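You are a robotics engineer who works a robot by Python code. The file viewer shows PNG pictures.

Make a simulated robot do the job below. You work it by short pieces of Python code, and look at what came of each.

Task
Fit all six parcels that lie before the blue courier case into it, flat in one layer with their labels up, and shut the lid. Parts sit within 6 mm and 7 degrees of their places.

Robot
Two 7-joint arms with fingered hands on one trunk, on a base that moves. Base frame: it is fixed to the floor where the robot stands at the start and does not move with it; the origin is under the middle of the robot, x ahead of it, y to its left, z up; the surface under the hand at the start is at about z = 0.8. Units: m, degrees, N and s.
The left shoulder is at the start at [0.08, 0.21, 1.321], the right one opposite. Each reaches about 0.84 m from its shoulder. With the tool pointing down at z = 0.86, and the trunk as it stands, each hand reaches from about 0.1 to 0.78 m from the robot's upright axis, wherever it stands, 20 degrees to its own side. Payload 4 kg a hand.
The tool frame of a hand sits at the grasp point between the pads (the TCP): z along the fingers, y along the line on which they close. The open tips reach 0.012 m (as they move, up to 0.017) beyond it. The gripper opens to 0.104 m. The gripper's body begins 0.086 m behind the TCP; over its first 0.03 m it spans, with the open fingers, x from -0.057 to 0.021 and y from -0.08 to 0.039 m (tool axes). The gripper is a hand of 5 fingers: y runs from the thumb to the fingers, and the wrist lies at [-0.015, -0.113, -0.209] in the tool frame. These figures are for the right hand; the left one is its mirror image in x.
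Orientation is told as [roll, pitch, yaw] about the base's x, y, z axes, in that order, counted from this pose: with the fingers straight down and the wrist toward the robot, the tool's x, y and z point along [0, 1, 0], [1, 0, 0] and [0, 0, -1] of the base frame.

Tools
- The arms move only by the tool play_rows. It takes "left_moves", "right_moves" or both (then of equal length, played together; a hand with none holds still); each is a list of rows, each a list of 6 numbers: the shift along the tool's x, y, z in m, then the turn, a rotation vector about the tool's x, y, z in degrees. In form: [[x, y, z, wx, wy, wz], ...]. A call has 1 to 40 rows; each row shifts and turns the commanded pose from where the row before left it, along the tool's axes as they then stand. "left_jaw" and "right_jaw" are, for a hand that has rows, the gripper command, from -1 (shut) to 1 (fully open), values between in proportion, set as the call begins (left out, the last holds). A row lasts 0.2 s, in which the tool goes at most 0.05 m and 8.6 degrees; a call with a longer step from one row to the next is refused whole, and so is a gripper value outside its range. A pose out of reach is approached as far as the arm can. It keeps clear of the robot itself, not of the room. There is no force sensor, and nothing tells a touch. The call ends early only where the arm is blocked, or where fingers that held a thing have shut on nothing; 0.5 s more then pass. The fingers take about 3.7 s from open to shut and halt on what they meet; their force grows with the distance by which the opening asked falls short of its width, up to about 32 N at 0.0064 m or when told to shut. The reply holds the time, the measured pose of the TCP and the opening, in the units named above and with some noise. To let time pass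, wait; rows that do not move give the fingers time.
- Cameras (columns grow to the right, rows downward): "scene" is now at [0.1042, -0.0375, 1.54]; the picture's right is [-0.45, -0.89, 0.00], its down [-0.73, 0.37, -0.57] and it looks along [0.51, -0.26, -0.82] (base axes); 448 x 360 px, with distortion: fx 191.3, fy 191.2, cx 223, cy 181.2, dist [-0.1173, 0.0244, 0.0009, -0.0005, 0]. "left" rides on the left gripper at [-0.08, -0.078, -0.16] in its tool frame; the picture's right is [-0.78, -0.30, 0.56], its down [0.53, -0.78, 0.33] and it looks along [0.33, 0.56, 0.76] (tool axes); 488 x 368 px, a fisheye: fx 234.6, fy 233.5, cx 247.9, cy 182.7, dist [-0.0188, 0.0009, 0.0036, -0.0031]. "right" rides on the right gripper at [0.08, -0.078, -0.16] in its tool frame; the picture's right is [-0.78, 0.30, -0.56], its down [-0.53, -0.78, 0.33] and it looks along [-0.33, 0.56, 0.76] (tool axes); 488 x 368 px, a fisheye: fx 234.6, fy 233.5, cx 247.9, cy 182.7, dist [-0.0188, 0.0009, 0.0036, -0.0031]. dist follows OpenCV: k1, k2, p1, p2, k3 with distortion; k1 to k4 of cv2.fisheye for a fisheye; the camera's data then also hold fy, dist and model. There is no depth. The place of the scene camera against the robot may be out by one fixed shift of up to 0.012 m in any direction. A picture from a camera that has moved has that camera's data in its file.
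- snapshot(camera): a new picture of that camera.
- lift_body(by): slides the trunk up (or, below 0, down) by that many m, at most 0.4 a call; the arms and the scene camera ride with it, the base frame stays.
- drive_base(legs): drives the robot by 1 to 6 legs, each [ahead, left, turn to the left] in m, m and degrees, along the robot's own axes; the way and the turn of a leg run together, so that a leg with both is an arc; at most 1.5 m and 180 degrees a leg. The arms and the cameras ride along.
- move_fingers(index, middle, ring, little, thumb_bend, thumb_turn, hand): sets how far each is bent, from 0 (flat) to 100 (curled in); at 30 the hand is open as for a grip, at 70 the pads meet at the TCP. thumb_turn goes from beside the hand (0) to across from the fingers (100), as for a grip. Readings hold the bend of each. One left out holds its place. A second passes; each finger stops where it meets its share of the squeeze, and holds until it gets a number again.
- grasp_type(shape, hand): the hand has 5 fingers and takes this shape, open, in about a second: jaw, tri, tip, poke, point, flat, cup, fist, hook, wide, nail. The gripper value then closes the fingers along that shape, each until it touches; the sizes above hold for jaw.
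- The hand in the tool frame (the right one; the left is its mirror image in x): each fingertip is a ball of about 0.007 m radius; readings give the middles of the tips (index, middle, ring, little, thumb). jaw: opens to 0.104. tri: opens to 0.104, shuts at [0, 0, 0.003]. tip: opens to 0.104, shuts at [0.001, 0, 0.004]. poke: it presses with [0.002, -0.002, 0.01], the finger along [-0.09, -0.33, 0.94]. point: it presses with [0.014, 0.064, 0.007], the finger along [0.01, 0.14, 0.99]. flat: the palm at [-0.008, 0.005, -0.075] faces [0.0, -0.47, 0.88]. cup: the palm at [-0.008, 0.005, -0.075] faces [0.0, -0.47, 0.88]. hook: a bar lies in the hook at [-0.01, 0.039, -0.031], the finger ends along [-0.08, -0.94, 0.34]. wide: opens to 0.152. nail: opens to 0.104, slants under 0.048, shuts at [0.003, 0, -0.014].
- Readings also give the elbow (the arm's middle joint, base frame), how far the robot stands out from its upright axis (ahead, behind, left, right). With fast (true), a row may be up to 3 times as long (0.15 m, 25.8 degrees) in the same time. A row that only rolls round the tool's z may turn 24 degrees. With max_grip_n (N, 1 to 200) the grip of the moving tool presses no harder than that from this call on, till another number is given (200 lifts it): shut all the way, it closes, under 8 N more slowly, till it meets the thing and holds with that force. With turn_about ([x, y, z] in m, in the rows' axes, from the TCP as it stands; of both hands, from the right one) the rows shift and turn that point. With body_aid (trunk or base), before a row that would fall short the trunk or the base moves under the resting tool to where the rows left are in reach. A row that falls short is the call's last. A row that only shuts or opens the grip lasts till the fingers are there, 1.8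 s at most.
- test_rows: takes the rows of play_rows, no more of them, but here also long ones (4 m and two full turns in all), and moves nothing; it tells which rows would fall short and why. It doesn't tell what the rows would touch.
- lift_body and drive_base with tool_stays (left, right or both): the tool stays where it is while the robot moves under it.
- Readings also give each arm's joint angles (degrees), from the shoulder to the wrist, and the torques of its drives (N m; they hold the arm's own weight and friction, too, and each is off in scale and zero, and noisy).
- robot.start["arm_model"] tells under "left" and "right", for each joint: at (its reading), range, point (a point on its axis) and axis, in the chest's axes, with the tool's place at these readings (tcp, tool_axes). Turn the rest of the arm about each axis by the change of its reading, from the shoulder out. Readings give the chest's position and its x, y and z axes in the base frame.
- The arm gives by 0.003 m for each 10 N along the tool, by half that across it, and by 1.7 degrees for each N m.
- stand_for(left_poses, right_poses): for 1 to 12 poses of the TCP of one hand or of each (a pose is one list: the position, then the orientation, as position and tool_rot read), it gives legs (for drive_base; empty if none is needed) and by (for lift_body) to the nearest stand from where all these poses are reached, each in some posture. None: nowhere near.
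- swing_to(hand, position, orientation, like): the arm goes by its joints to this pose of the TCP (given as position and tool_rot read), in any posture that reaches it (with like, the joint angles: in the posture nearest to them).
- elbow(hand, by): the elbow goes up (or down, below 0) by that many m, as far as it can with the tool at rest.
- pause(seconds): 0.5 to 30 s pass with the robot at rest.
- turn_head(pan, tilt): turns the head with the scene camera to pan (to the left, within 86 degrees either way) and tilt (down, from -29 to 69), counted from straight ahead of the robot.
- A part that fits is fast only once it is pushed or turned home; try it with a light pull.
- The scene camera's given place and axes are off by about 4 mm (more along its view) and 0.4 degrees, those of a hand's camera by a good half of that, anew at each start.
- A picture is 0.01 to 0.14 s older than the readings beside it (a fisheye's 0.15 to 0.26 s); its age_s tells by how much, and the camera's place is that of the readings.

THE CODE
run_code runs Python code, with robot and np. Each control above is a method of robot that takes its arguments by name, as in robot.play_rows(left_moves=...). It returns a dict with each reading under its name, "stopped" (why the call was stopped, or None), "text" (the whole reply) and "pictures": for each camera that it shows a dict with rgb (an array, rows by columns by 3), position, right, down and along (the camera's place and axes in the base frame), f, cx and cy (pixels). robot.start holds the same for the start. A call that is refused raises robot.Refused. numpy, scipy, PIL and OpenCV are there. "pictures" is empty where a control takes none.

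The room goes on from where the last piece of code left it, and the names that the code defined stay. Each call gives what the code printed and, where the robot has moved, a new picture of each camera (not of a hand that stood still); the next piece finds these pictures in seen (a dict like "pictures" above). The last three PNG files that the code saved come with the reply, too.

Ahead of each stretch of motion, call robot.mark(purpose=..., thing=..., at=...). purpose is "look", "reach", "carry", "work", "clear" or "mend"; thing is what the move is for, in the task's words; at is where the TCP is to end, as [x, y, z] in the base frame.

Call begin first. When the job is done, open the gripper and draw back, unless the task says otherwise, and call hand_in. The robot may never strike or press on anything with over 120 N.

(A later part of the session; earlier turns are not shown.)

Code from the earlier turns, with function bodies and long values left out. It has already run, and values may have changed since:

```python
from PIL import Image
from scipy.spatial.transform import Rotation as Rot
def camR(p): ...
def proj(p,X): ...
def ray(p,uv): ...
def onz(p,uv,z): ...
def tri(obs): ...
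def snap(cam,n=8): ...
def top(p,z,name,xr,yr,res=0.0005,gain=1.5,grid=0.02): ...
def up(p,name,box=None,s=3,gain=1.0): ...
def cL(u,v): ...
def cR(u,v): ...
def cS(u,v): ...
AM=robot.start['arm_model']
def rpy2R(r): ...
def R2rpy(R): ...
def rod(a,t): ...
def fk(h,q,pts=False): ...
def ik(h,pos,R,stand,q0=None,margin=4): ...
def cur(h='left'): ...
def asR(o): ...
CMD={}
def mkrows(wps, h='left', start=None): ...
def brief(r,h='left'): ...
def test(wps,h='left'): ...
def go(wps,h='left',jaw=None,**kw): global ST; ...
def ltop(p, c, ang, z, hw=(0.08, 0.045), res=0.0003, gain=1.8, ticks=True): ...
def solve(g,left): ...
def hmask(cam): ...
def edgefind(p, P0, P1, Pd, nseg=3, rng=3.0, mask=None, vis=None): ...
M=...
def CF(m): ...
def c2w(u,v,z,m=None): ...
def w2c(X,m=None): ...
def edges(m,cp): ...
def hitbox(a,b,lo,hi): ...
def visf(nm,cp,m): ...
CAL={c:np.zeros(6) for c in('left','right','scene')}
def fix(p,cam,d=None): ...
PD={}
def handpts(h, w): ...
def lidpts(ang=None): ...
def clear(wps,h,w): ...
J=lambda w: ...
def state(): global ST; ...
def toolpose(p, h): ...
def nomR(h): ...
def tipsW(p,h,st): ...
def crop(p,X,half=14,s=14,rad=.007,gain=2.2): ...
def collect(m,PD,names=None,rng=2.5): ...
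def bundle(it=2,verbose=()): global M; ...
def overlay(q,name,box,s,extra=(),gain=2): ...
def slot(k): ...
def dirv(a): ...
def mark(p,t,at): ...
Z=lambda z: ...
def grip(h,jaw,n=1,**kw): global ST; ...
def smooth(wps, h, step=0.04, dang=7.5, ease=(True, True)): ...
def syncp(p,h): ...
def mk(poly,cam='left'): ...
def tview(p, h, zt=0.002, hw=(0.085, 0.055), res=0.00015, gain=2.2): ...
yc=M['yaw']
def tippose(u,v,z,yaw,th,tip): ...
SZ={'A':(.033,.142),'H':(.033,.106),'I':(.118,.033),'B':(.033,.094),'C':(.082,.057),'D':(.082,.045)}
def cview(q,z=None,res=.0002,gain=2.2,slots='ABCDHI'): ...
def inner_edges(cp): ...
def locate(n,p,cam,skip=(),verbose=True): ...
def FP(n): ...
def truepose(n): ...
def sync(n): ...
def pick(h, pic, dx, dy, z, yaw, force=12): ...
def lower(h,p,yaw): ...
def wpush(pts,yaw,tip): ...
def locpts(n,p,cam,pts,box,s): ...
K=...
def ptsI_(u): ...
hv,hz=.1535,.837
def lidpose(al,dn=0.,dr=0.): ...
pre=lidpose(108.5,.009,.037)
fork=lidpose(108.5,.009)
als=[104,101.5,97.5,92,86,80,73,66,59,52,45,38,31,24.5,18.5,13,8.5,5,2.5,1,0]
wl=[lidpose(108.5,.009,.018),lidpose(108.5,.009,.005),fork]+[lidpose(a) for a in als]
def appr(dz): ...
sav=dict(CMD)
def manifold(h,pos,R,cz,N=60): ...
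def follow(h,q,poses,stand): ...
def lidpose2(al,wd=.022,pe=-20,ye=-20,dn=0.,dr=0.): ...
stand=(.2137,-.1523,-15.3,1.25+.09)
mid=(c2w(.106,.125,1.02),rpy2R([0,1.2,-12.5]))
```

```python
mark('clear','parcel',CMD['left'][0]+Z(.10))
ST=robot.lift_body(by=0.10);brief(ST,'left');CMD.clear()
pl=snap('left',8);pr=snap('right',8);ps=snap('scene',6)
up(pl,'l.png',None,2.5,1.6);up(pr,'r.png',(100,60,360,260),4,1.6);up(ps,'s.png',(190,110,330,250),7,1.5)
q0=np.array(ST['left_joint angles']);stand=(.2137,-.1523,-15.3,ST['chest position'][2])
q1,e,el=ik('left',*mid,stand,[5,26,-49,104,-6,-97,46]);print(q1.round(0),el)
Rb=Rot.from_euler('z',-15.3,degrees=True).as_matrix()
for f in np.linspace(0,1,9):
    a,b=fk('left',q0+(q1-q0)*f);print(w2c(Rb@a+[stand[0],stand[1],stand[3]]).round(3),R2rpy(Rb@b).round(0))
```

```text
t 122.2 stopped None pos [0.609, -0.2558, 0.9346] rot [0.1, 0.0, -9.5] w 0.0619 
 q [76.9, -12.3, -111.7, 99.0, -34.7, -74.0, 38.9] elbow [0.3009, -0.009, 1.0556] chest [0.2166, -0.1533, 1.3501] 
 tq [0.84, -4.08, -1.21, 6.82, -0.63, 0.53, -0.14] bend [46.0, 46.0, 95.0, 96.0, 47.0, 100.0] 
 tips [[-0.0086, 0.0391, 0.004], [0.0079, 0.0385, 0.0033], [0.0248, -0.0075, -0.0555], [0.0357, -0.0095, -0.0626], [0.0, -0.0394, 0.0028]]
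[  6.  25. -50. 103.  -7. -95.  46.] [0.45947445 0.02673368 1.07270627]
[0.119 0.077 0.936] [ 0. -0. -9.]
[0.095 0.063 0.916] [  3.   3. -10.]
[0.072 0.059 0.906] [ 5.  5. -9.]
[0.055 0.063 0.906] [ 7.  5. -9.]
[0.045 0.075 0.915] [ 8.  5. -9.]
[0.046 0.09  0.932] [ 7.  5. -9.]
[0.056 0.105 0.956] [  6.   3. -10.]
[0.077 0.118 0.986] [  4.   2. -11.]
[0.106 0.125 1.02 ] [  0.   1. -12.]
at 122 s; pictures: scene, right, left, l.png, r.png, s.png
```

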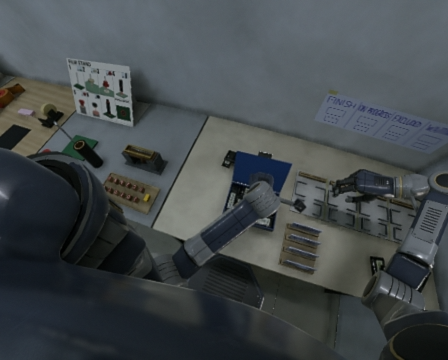

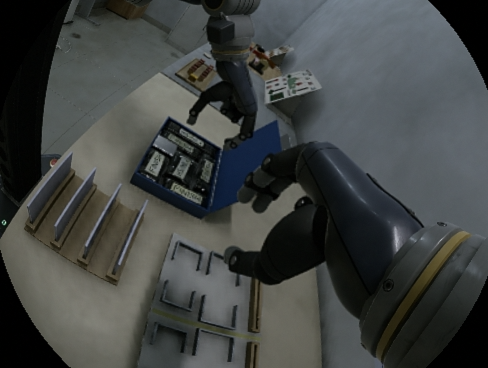

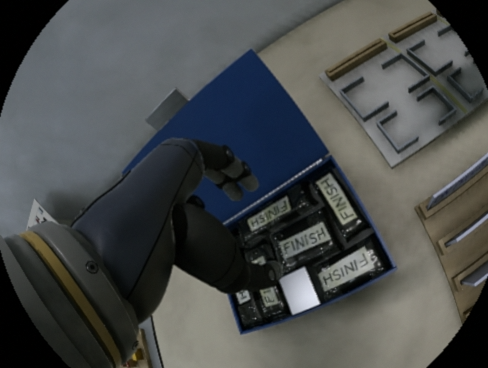

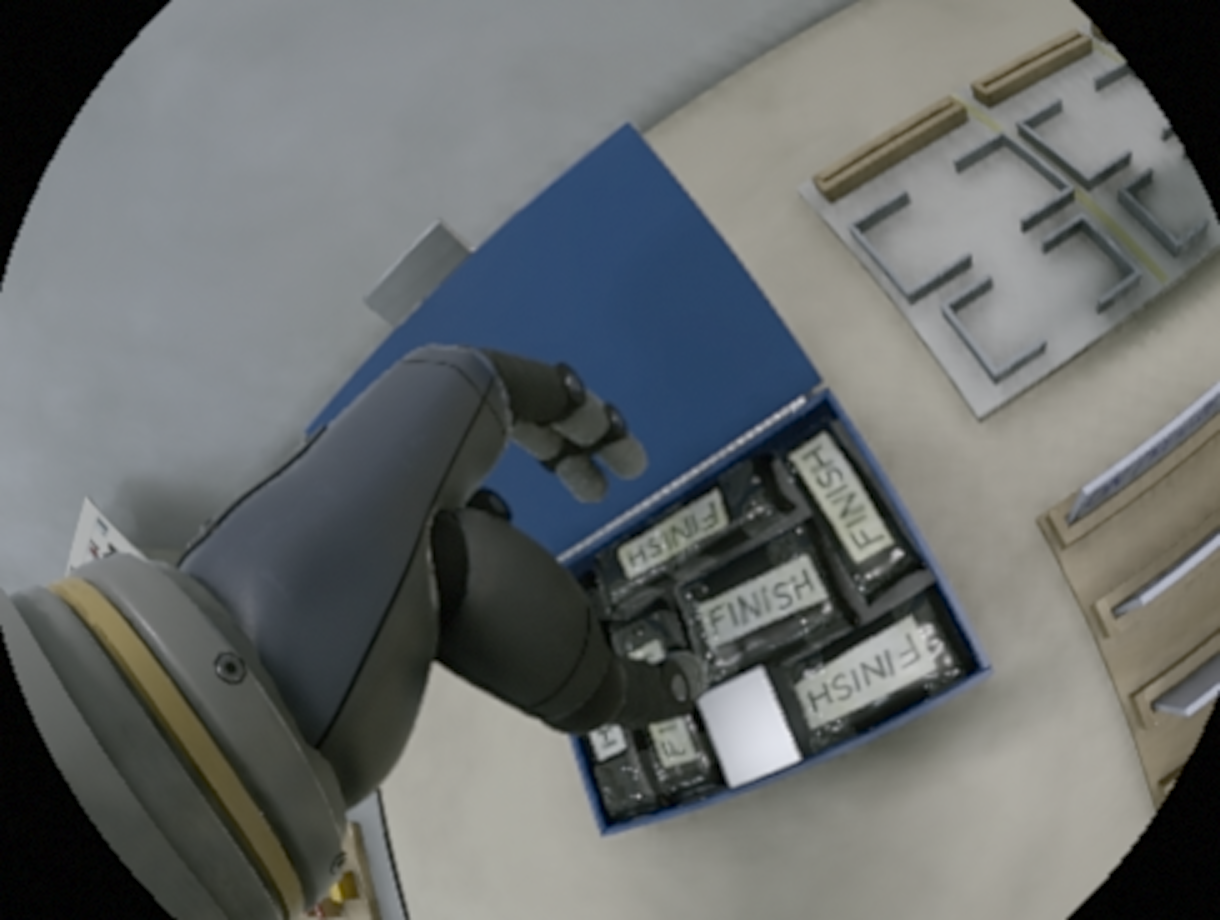

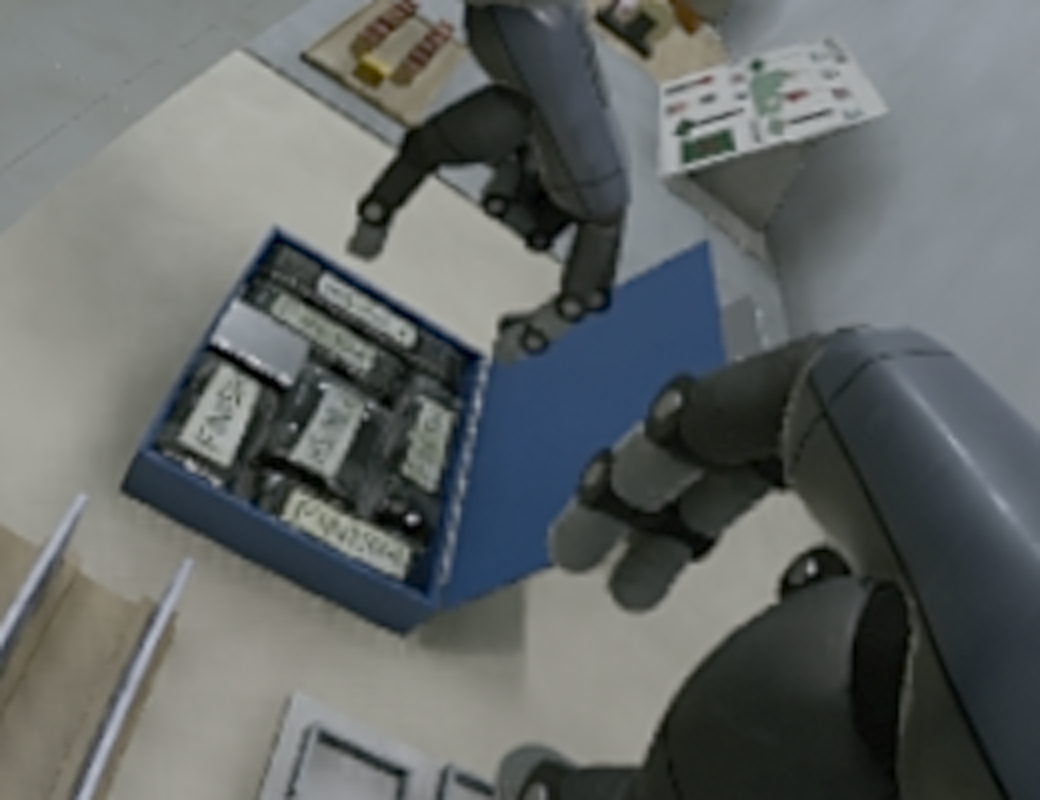

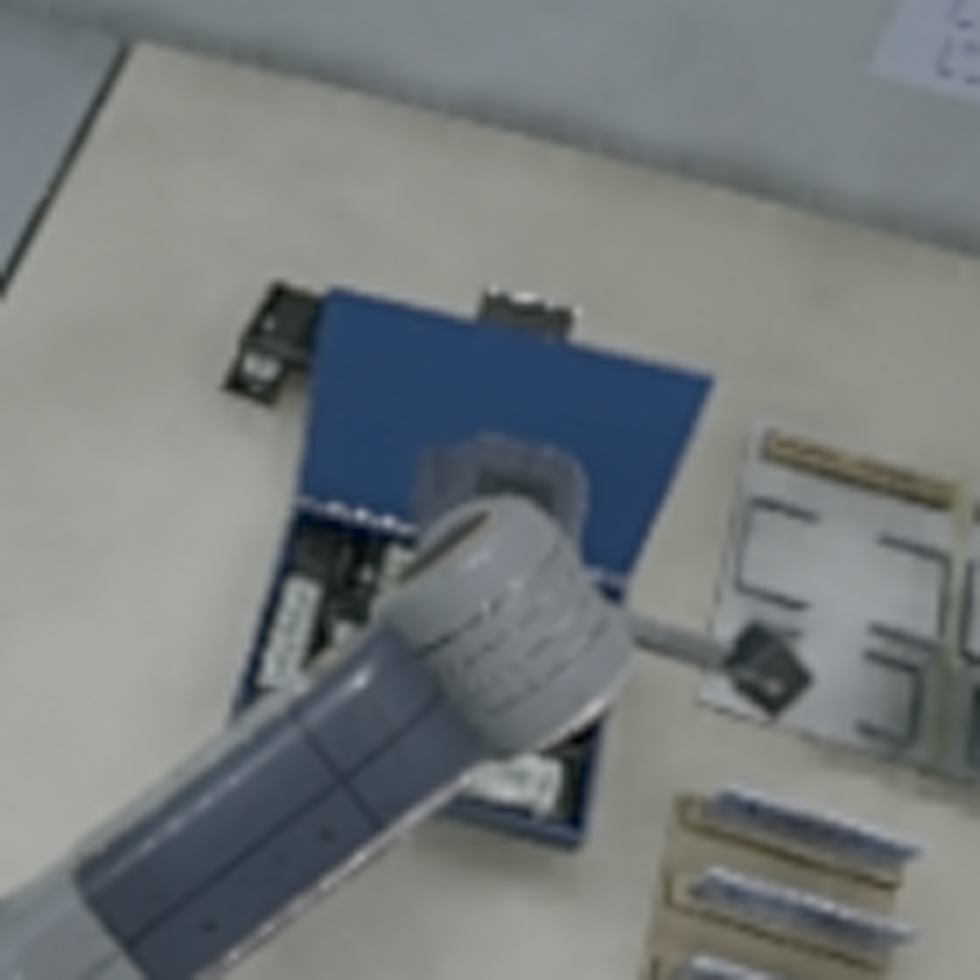

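```python
print({k:np.round(v,4) for k,v in K.items()})
up(pl,'l.png',(200,120,420,350),5,1.8);up(pr,'r.png',(120,105,290,230),7,1.8)
```

```text
{'11': array([0.111 , 0.0481, 0.8317]), '01': array([0.0757, 0.0481, 0.8317]), '00': array([0.0757, 0.    , 0.8317]), '10': array([0.111 , 0.    , 0.8317]), 'FRo': array([ 0.2034, -0.0042,  0.834 ]), 'FLo': array([-0.0042, -0.0042,  0.834 ]), 'FRi': array([0.1992, 0.    , 0.834 ]), 'FLi': array([0.   , 0.   , 0.834]), 'BRi': array([0.1992, 0.1493, 0.834 ]), 'BLi': array([0.    , 0.1493, 0.834 ])}
at 122 s; pictures: l.png, r.png
```

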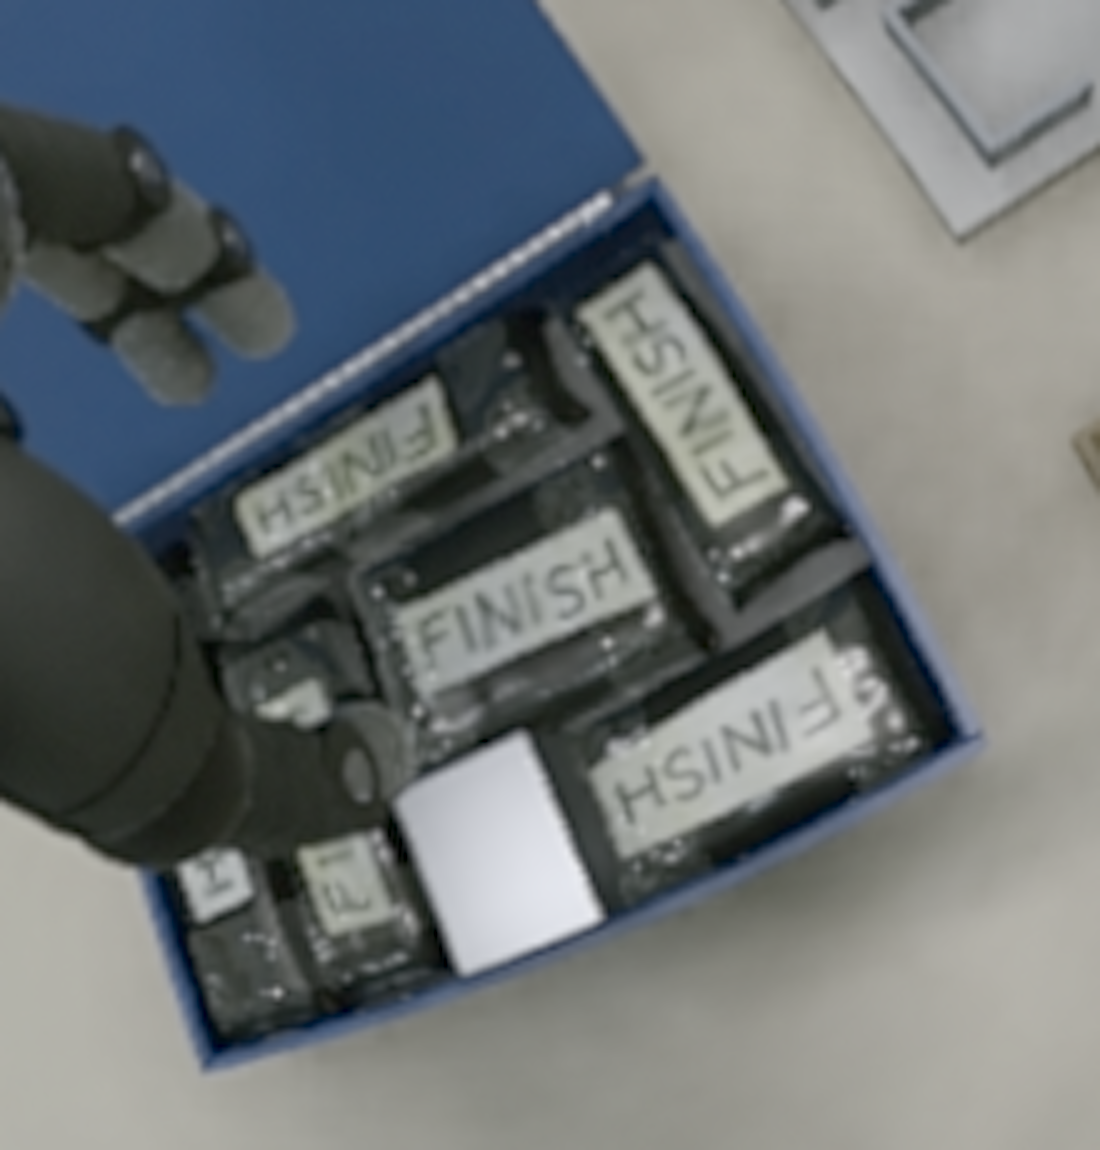

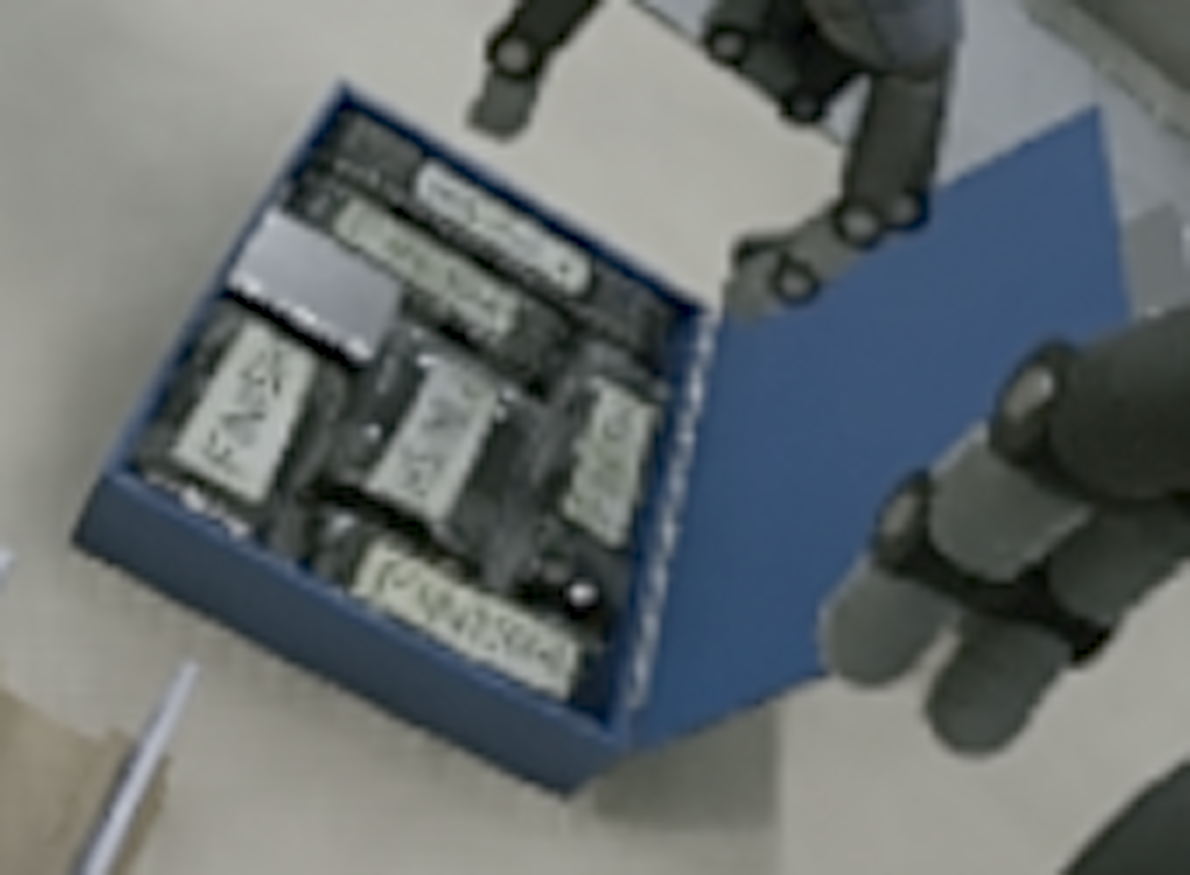

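```python
CMD['left']=toolpose(pl,'left');CMD['right']=toolpose(pr,'right')
locpts('finL',pl,'left',[(K['FLo'],(203,1073)),(K['FRo'],(986,745)),(K['11'],(523,727)),(K['01'],(394,797)),(K['00'],(461,978)),(K['10'],(606,920)),(K['FLi'],(217,1048)),(K['FRi'],(960,738))],(200,120),5)
locpts('finR',pr,'right',[(K['FLo'],(340,80)),(K['FRo'],(103,472)),(K['11'],(368,358)),(K['01'],(407,285)),(K['00'],(273,206)),(K['10'],(230,277)),((.2034,-.0042,.802),(73,543)),((.2034,.1535,.802),(567,800))],(120,105),7)
qL=fix(pl,'left',CAL['left']+PD['finL']);qR=fix(pr,'right',CAL['right']+PD['finR'])
Image.fromarray(cview(qL)).save('a.png');Image.fromarray(cview(qR,z=.822)).save('b.png')
pxL=lambda a:(np.array(a)+.5)/5-.5+(200,120);pxR=lambda a:(np.array(a)+.5)/7-.5+(120,105)
lab=dict(C=[((615,505),(442,530)),((652,595),(360,485)),((420,700),(432,362)),((392,612),(502,385))],
 B=[((650,260),(570,700)),((582,308),(580,650)),((718,527),(380,537)),((787,487),(354,590))],
 I=[((437,375),(622,545)),((458,435),(560,510)),((255,558),(597,375)),((235,500),(660,405))],
 D=[((825,630),(262,500)),((872,728),(170,455))],H=[((322,935),(347,200)),((392,915),(332,237))],A=[((198,925),(428,163)),((250,903),(415,195))])
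def tri2(a,b):
    A=np.zeros((3,3));B=np.zeros(3)
    for q,px in ((qL,a),(qR,b)):
        o=np.array(q['position']);d=np.array(onz(q,px,.82)).ravel()[:3]-o;d/=np.linalg.norm(d);P=np.eye(3)-np.outer(d,d);A+=P;B+=P@o
    return np.linalg.solve(A,B)
for k,v in lab.items(): print(k,[tuple(w2c(tri2(pxL(a),pxR(b))).round(4).tolist()) for a,b in v])
```

```text
[ 0.5 -0.2 -0.2 -0.4 -0.   1.6  0.8 -0.4  1.  -1.  -1.2 -0.1 -0.8  1.3 -0.1 -0.3] TCP in case [0.1208 0.0793 0.9344] [ 0.11  0.08 -9.55] cmd [0.1219 0.0801 0.935 ]
[ 0.1 -0.2 -0.  -0.2  0.4 -0.4 -0.7  0.4 -0.2  0.7  0.4 -0.2 -0.6 -0.   0.3  0.3] TCP in case [0.3649 0.0995 1.0234] [ -0.01 -18.25  74.94] cmd [0.3638 0.0999 1.0237]
C [(0.1528, 0.0887, 0.8241), (0.1511, 0.0633, 0.8227), (0.0858, 0.0692, 0.8204), (0.0925, 0.0903, 0.832)]
B [(0.1906, 0.1376, 0.827), (0.1691, 0.1384, 0.8241), (0.1728, 0.0702, 0.8297), (0.191, 0.0699, 0.8262)]
I [(0.1284, 0.1416, 0.8307), (0.1271, 0.1216, 0.8308), (0.062, 0.1211, 0.8318), (0.0614, 0.1423, 0.8324)]
D [(0.1835, 0.0363, 0.8318), (0.1831, 0.0104, 0.8295)]
H [(0.0362, 0.0212, 0.8208), (0.0568, 0.0212, 0.8201)]
A [(0.0048, 0.0371, 0.8286), (0.0212, 0.0384, 0.8258)]
at 122 s; pictures: a.png, b.png
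```

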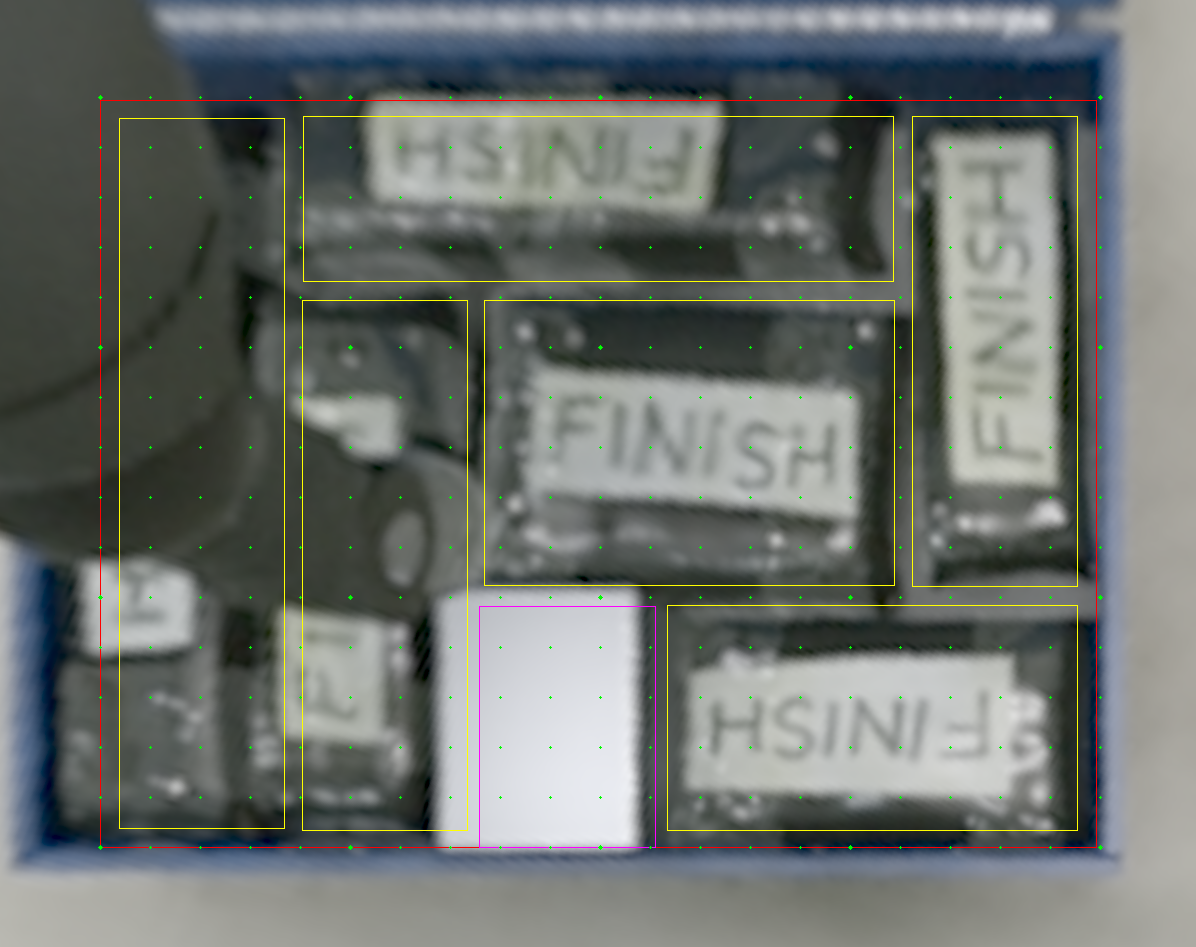

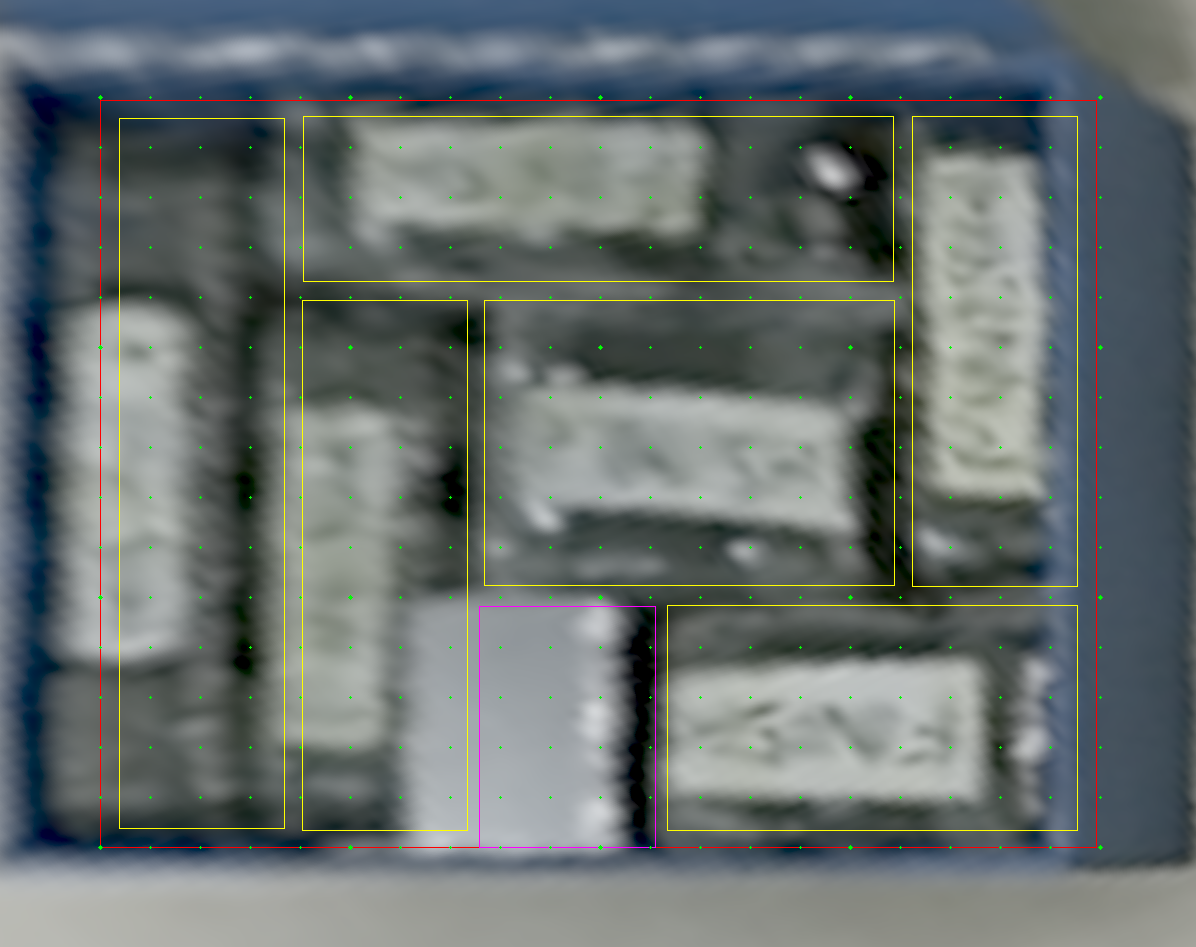

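```python
a=cview(qL,z=.829);b=cview(qR,z=.829)
Image.fromarray(a).save('a.png');Image.fromarray(b).save('b.png')
print({k:(np.round(slot(k),4),SZ[k]) for k in 'ABCDHI'})
# height of best stereo match per label
from scipy.ndimage import gaussian_filter
reg=dict(C1=(.08,.115,.062,.098),C2=(.125,.158,.06,.095),B1=(.163,.192,.062,.10),B2=(.163,.192,.11,.143),I1=(.052,.09,.115,.146),I2=(.10,.137,.115,.146),D1=(.116,.15,.006,.043),D2=(.15,.183,.006,.043),H=(.035,.066,.014,.042),A=(.001,.03,.028,.052),blk=(.085,.116,.005,.055))
zs=np.arange(.818,.838,.001);sc={k:[] for k in reg}
for z in zs:
    A_=gaussian_filter(cview(qL,z=z,res=.0005,slots='').astype(float)[...,2],2);B_=gaussian_filter(cview(qR,z=z,res=.0005,slots='').astype(float)[...,2],1.2)
    for k,(u0,u1,v0,v1) in reg.items():
        s=np.s_[int((M['D']+.02-v1)/.0005):int((M['D']+.02-v0)/.0005),int((u0+.02)/.0005):int((u1+.02)/.0005)]
        sc[k].append(np.corrcoef(A_[s].ravel(),B_[s].ravel())[0,1])
print({k:(round(zs[np.argmax(v)],3),round(max(v),2)) for k,v in sc.items()})
```

```text
{'A': (array([0.0203, 0.0747]), (0.033, 0.142)), 'B': (array([0.1789, 0.0991]), (0.033, 0.094)), 'C': (array([0.1179, 0.0808]), (0.082, 0.057)), 'D': (array([0.1545, 0.0259]), (0.082, 0.045)), 'H': (array([0.0569, 0.0564]), (0.033, 0.106)), 'I': (array([0.0996, 0.1296]), (0.118, 0.033))}
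{'C1': (0.827, 0.86), 'C2': (0.826, 0.91), 'B1': (0.827, 0.86), 'B2': (0.827, 0.91), 'I1': (0.83, 0.87), 'I2': (0.827, 0.91), 'D1': (0.827, 0.93), 'D2': (0.83, 0.97), 'H': (0.827, 0.89), 'A': (0.823, 0.88), 'blk': (0.829, 0.89)}
at 122 s; pictures: a.png, b.png
```

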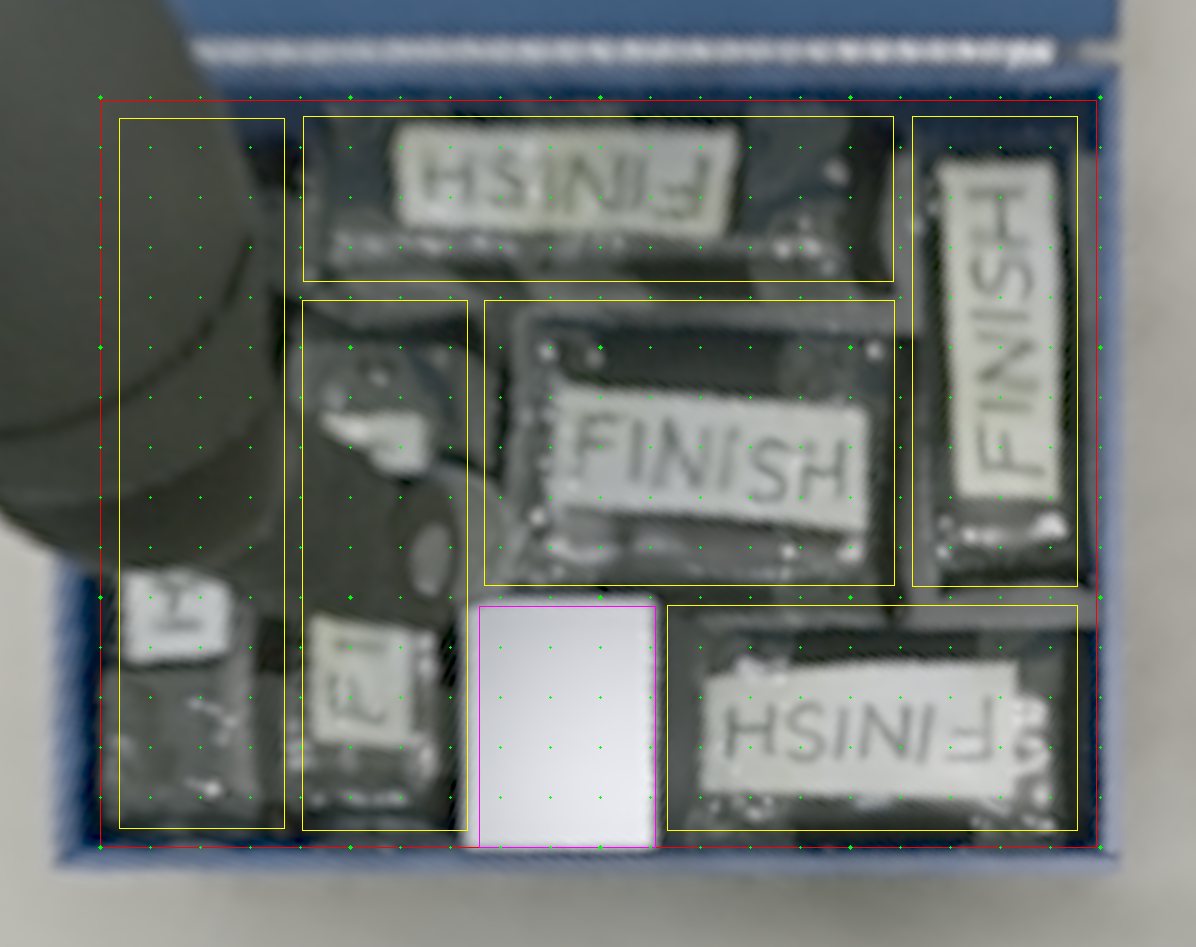

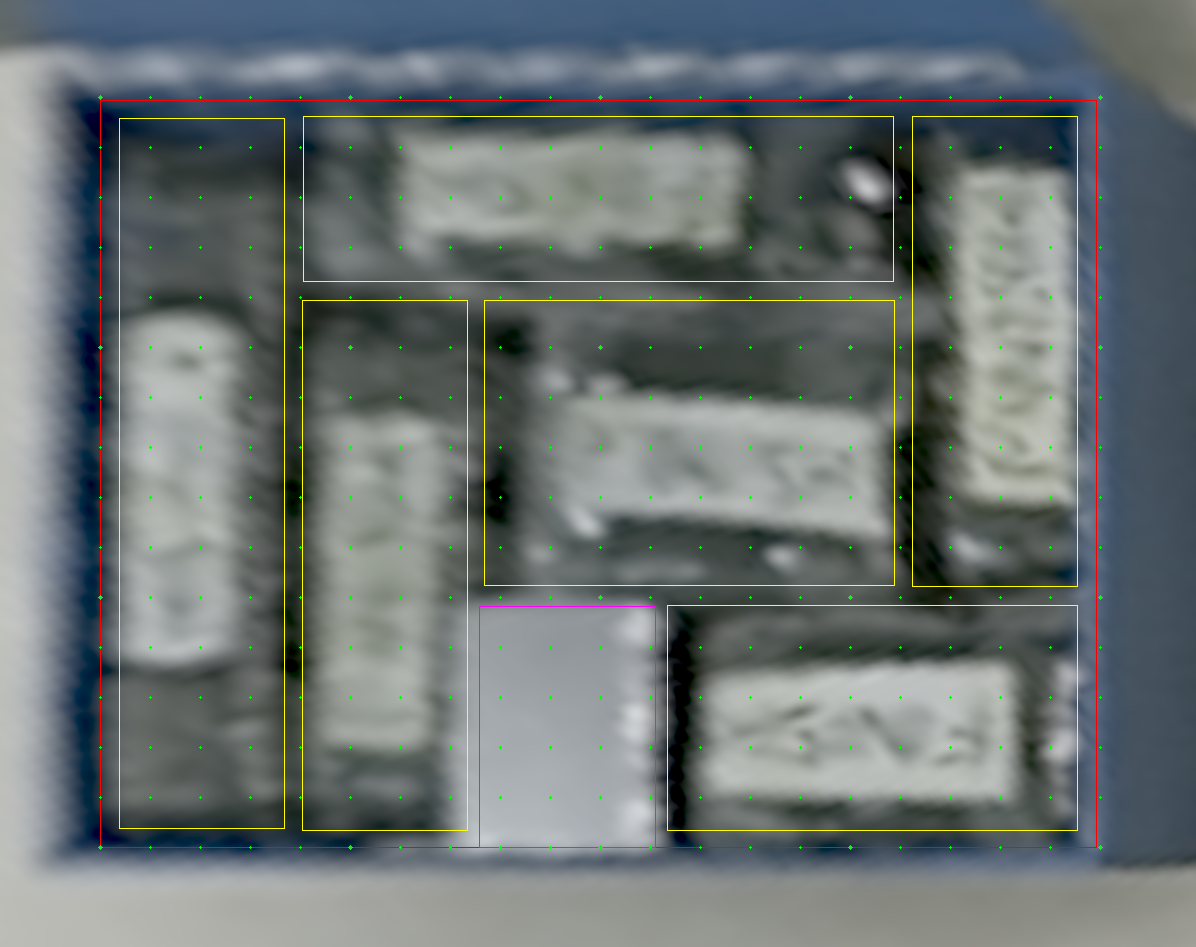

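```python
mark('reach','lid',fork[0])
ST=robot.swing_to(hand='left',position=[float(a) for a in mid[0]],orientation=[0,1.2,-12.5],like=[6,25,-50,103,-7,-95,46]);brief(ST,'left');CMD.clear()
pl=snap('left',6);pr=snap('right',6);CMD['left']=toolpose(pl,'left');CMD['right']=toolpose(pr,'right');print(w2c(CMD['left'][0]),R2rpy(CMD['left'][1]))
w=smooth([(c2w(.104,.155,1.034),[0,2,-13.9]),(c2w(.102,.19,1.039),[0,2.6,-14.9]),(pre[0],R2rpy(pre[1]))],'left',.03)
clear(w,'left',.06)
for pe,ye in ((-20,-6),(-20,-15),(-20,-25),(-26,-15)):
    print(pe,ye);test(w+[fork]+[lidpose2(a,np.interp(a,[30,60],[.06,.022]),pe,ye) for a in als]+[lidpose2(0,.06,pe,ye,dn=.008),lidpose2(0,.06,pe,ye,dn=.005,dr=.025)],'left')
up(pl,'l.png',None,2.5,1.6);up(pr,'r.png',(120,0,380,200),4,1.6)
```

```text
t 125.0 stopped None pos [0.6567, -0.2489, 1.0195] rot [0.2, 1.3, -12.5] w 0.0619 
 q [5.9, 24.1, -49.5, 104.1, -7.8, -95.1, 45.6] elbow [0.46, 0.0301, 1.0707] chest [0.217, -0.1533, 1.3503] 
 tq [0.82, 7.37, 1.48, 5.74, -0.59, 0.61, -0.14] bend [46.0, 46.0, 95.0, 96.0, 47.0, 100.0] 
 tips [[-0.0086, 0.0391, 0.004], [0.0079, 0.0385, 0.0033], [0.0248, -0.0075, -0.0555], [0.0357, -0.0095, -0.0626], [0.0, -0.0394, 0.0028]]
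[0.10786208 0.12694971 1.0203493 ] [  0.11046135   1.2006088  -12.44299711]
lid clearance mm [(35, 7), (27, 6), (19, 6), (25, 0), (33, 0), (32, 12)]
-20 -6
30 rows: every row is in reach
left fingertips at the last pose, as now bent (base frame): [[0.558, -0.242, 0.847], [0.563, -0.226, 0.847], [0.506, -0.192, 0.887], [0.505, -0.181, 0.893], [0.489, -0.214, 0.821]]
-20 -15
30 rows: every row is in reach
left fingertips at the last pose, as now bent (base frame): [[0.553, -0.252, 0.847], [0.56, -0.236, 0.847], [0.509, -0.195, 0.887], [0.51, -0.183, 0.893], [0.489, -0.213, 0.821]]
-20 -25
30 rows: every row is in reach
left fingertips at the last pose, as now bent (base frame): [[0.545, -0.262, 0.848], [0.555, -0.248, 0.848], [0.512, -0.198, 0.887], [0.515, -0.187, 0.893], [0.489, -0.213, 0.821]]
-26 -15
30 rows: every row is in reach
left fingertips at the last pose, as now bent (base frame): [[0.55, -0.251, 0.855], [0.557, -0.235, 0.855], [0.503, -0.192, 0.888], [0.503, -0.18, 0.893], [0.489, -0.213, 0.821]]
at 125 s; pictures: scene, left, l.png, r.png
```

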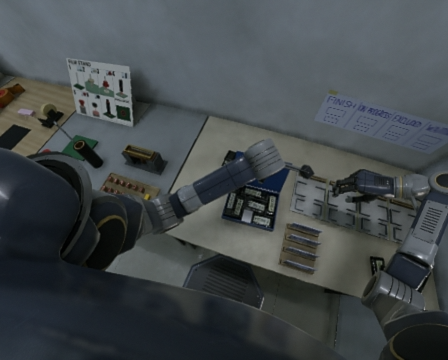

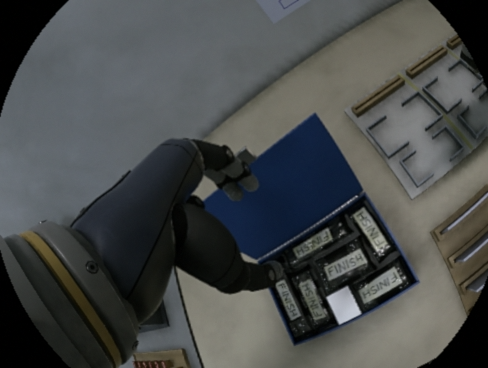

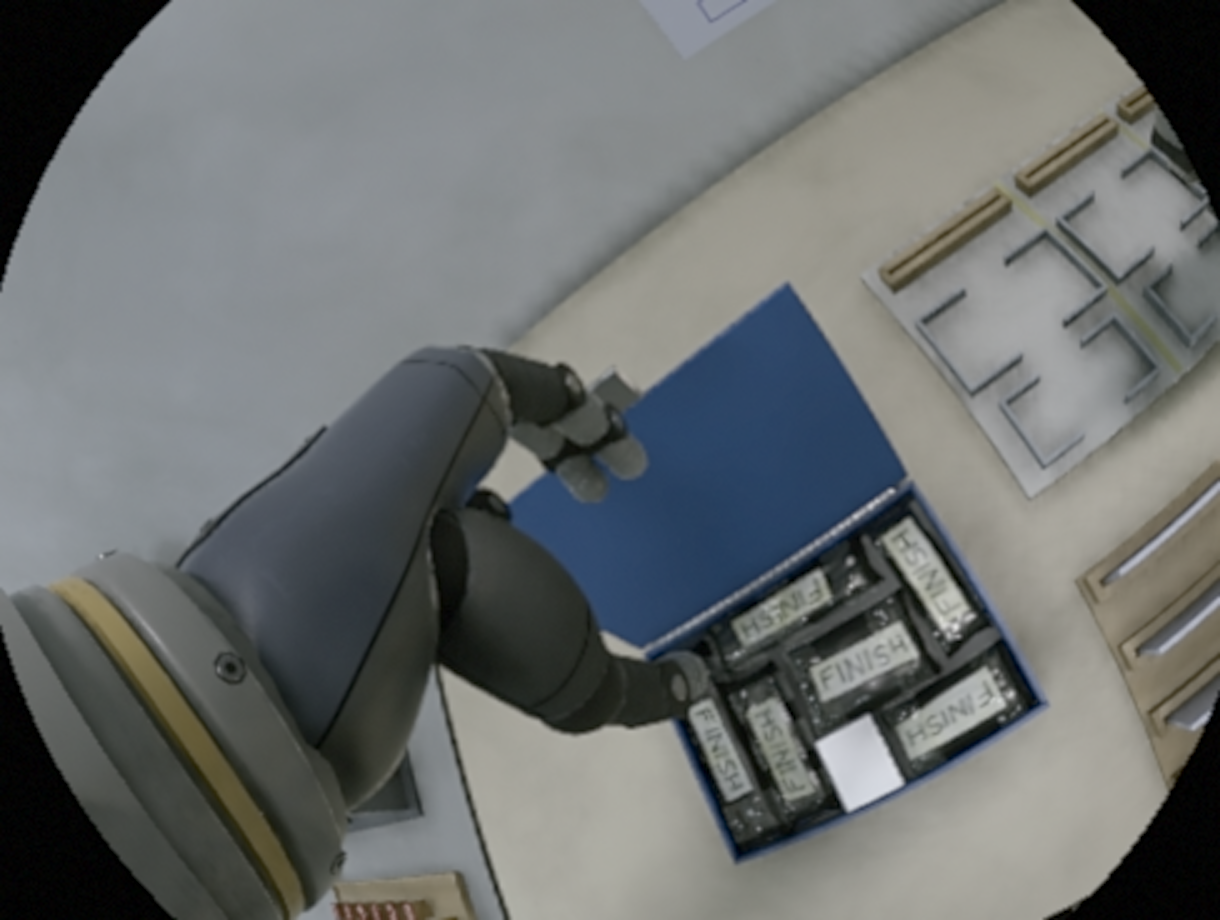

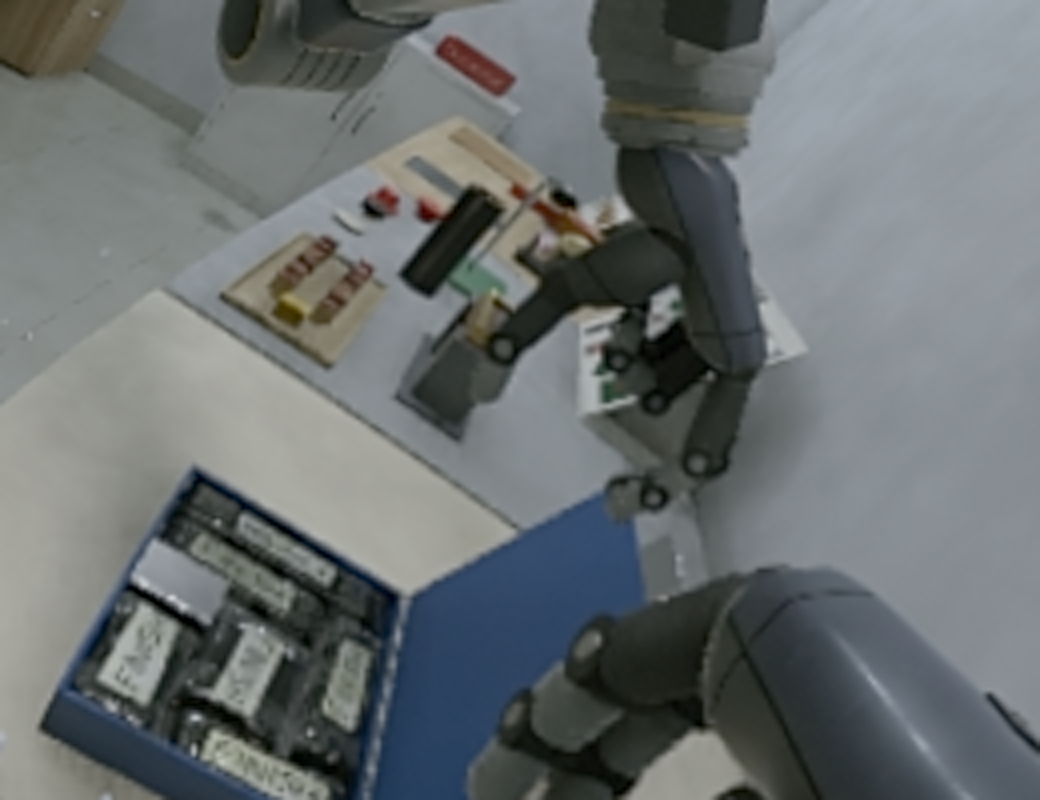

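```python
locpts('midL',pl,'left',[(K['FLo'],(735,863)),(K['FRo'],(1047,705)),(K['11'],(869,714)),(K['01'],(816,741)),(K['00'],(849,812)),(K['10'],(904,785))],(0,0),2.5)
q2=fix(pl,'left',CAL['left']+PD['midL'])
f=lambda a:(np.array(a)+.5)/2.5-.5
for nm,a,b in (('lid corner',(628,123),(789,282)),('tab corner',(440,221),(614,369))):
    X,r=tri([(qL,f(a)),(q2,f(b))]);c=w2c(X);print(nm,c.round(4),r,'r',np.hypot(c[1]-hv,c[2]-hz).round(4),'al',np.degrees(np.arctan2(c[2]-hz,hv-c[1])).round(1))
Image.fromarray(cview(q2,z=.822)).save('a.png')
Image.fromarray(np.hstack([up(qL,None,(135,75,205,140),9,1.6),up(q2,None,(215,125,285,190),9,1.6)])).save('b.png')
for pe,ye,wd in ((-40,-40,.022),(-34,-25,.028),(-32,-18,.03),(-30,-15,.035)):
    print(pe,ye);test(w+[fork]+[lidpose2(a,np.interp(a,[30,60],[wd,.022]),pe,ye) for a in als]+[lidpose2(0,wd,pe,ye,dn=.008),lidpose2(0,wd,pe,ye,dn=.005,dr=.025)],'left')
```

```text
[ 0.3  0.2  0.2  0.1 -0.4  0.4  0.1  0.8  0.  -0.5 -0.5 -0.3] TCP in case [0.1056 0.1252 1.0204] [  0.13   1.22 -12.43] cmd [0.1079 0.1269 1.0203]
lid corner [0.204  0.2083 0.984 ] [array([ 0.3, -0.4]), array([-0.3,  0.3])] r 0.1569 al 110.5
tab corner [0.123  0.2145 1.0027] [array([-0.1,  0.1]), array([ 0.1, -0.1])] r 0.1766 al 110.2
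-40 -40
30 rows: every row is in reach
left fingertips at the last pose, as now bent (base frame): [[0.513, -0.254, 0.859], [0.526, -0.243, 0.859], [0.491, -0.176, 0.874], [0.495, -0.164, 0.878], [0.48, -0.202, 0.808]]
-34 -25
30 rows: every row is in reach
left fingertips at the last pose, as now bent (base frame): [[0.528, -0.25, 0.855], [0.537, -0.236, 0.855], [0.488, -0.182, 0.879], [0.49, -0.17, 0.883], [0.478, -0.205, 0.812]]
-32 -18
30 rows: every row is in reach
left fingertips at the last pose, as now bent (base frame): [[0.533, -0.246, 0.854], [0.541, -0.231, 0.854], [0.486, -0.184, 0.879], [0.487, -0.171, 0.884], [0.477, -0.207, 0.813]]
-30 -15
30 rows: every row is in reach
left fingertips at the last pose, as now bent (base frame): [[0.538, -0.245, 0.853], [0.545, -0.23, 0.853], [0.489, -0.186, 0.881], [0.488, -0.174, 0.886], [0.479, -0.209, 0.815]]
at 125 s; pictures: scene, a.png, b.png
```

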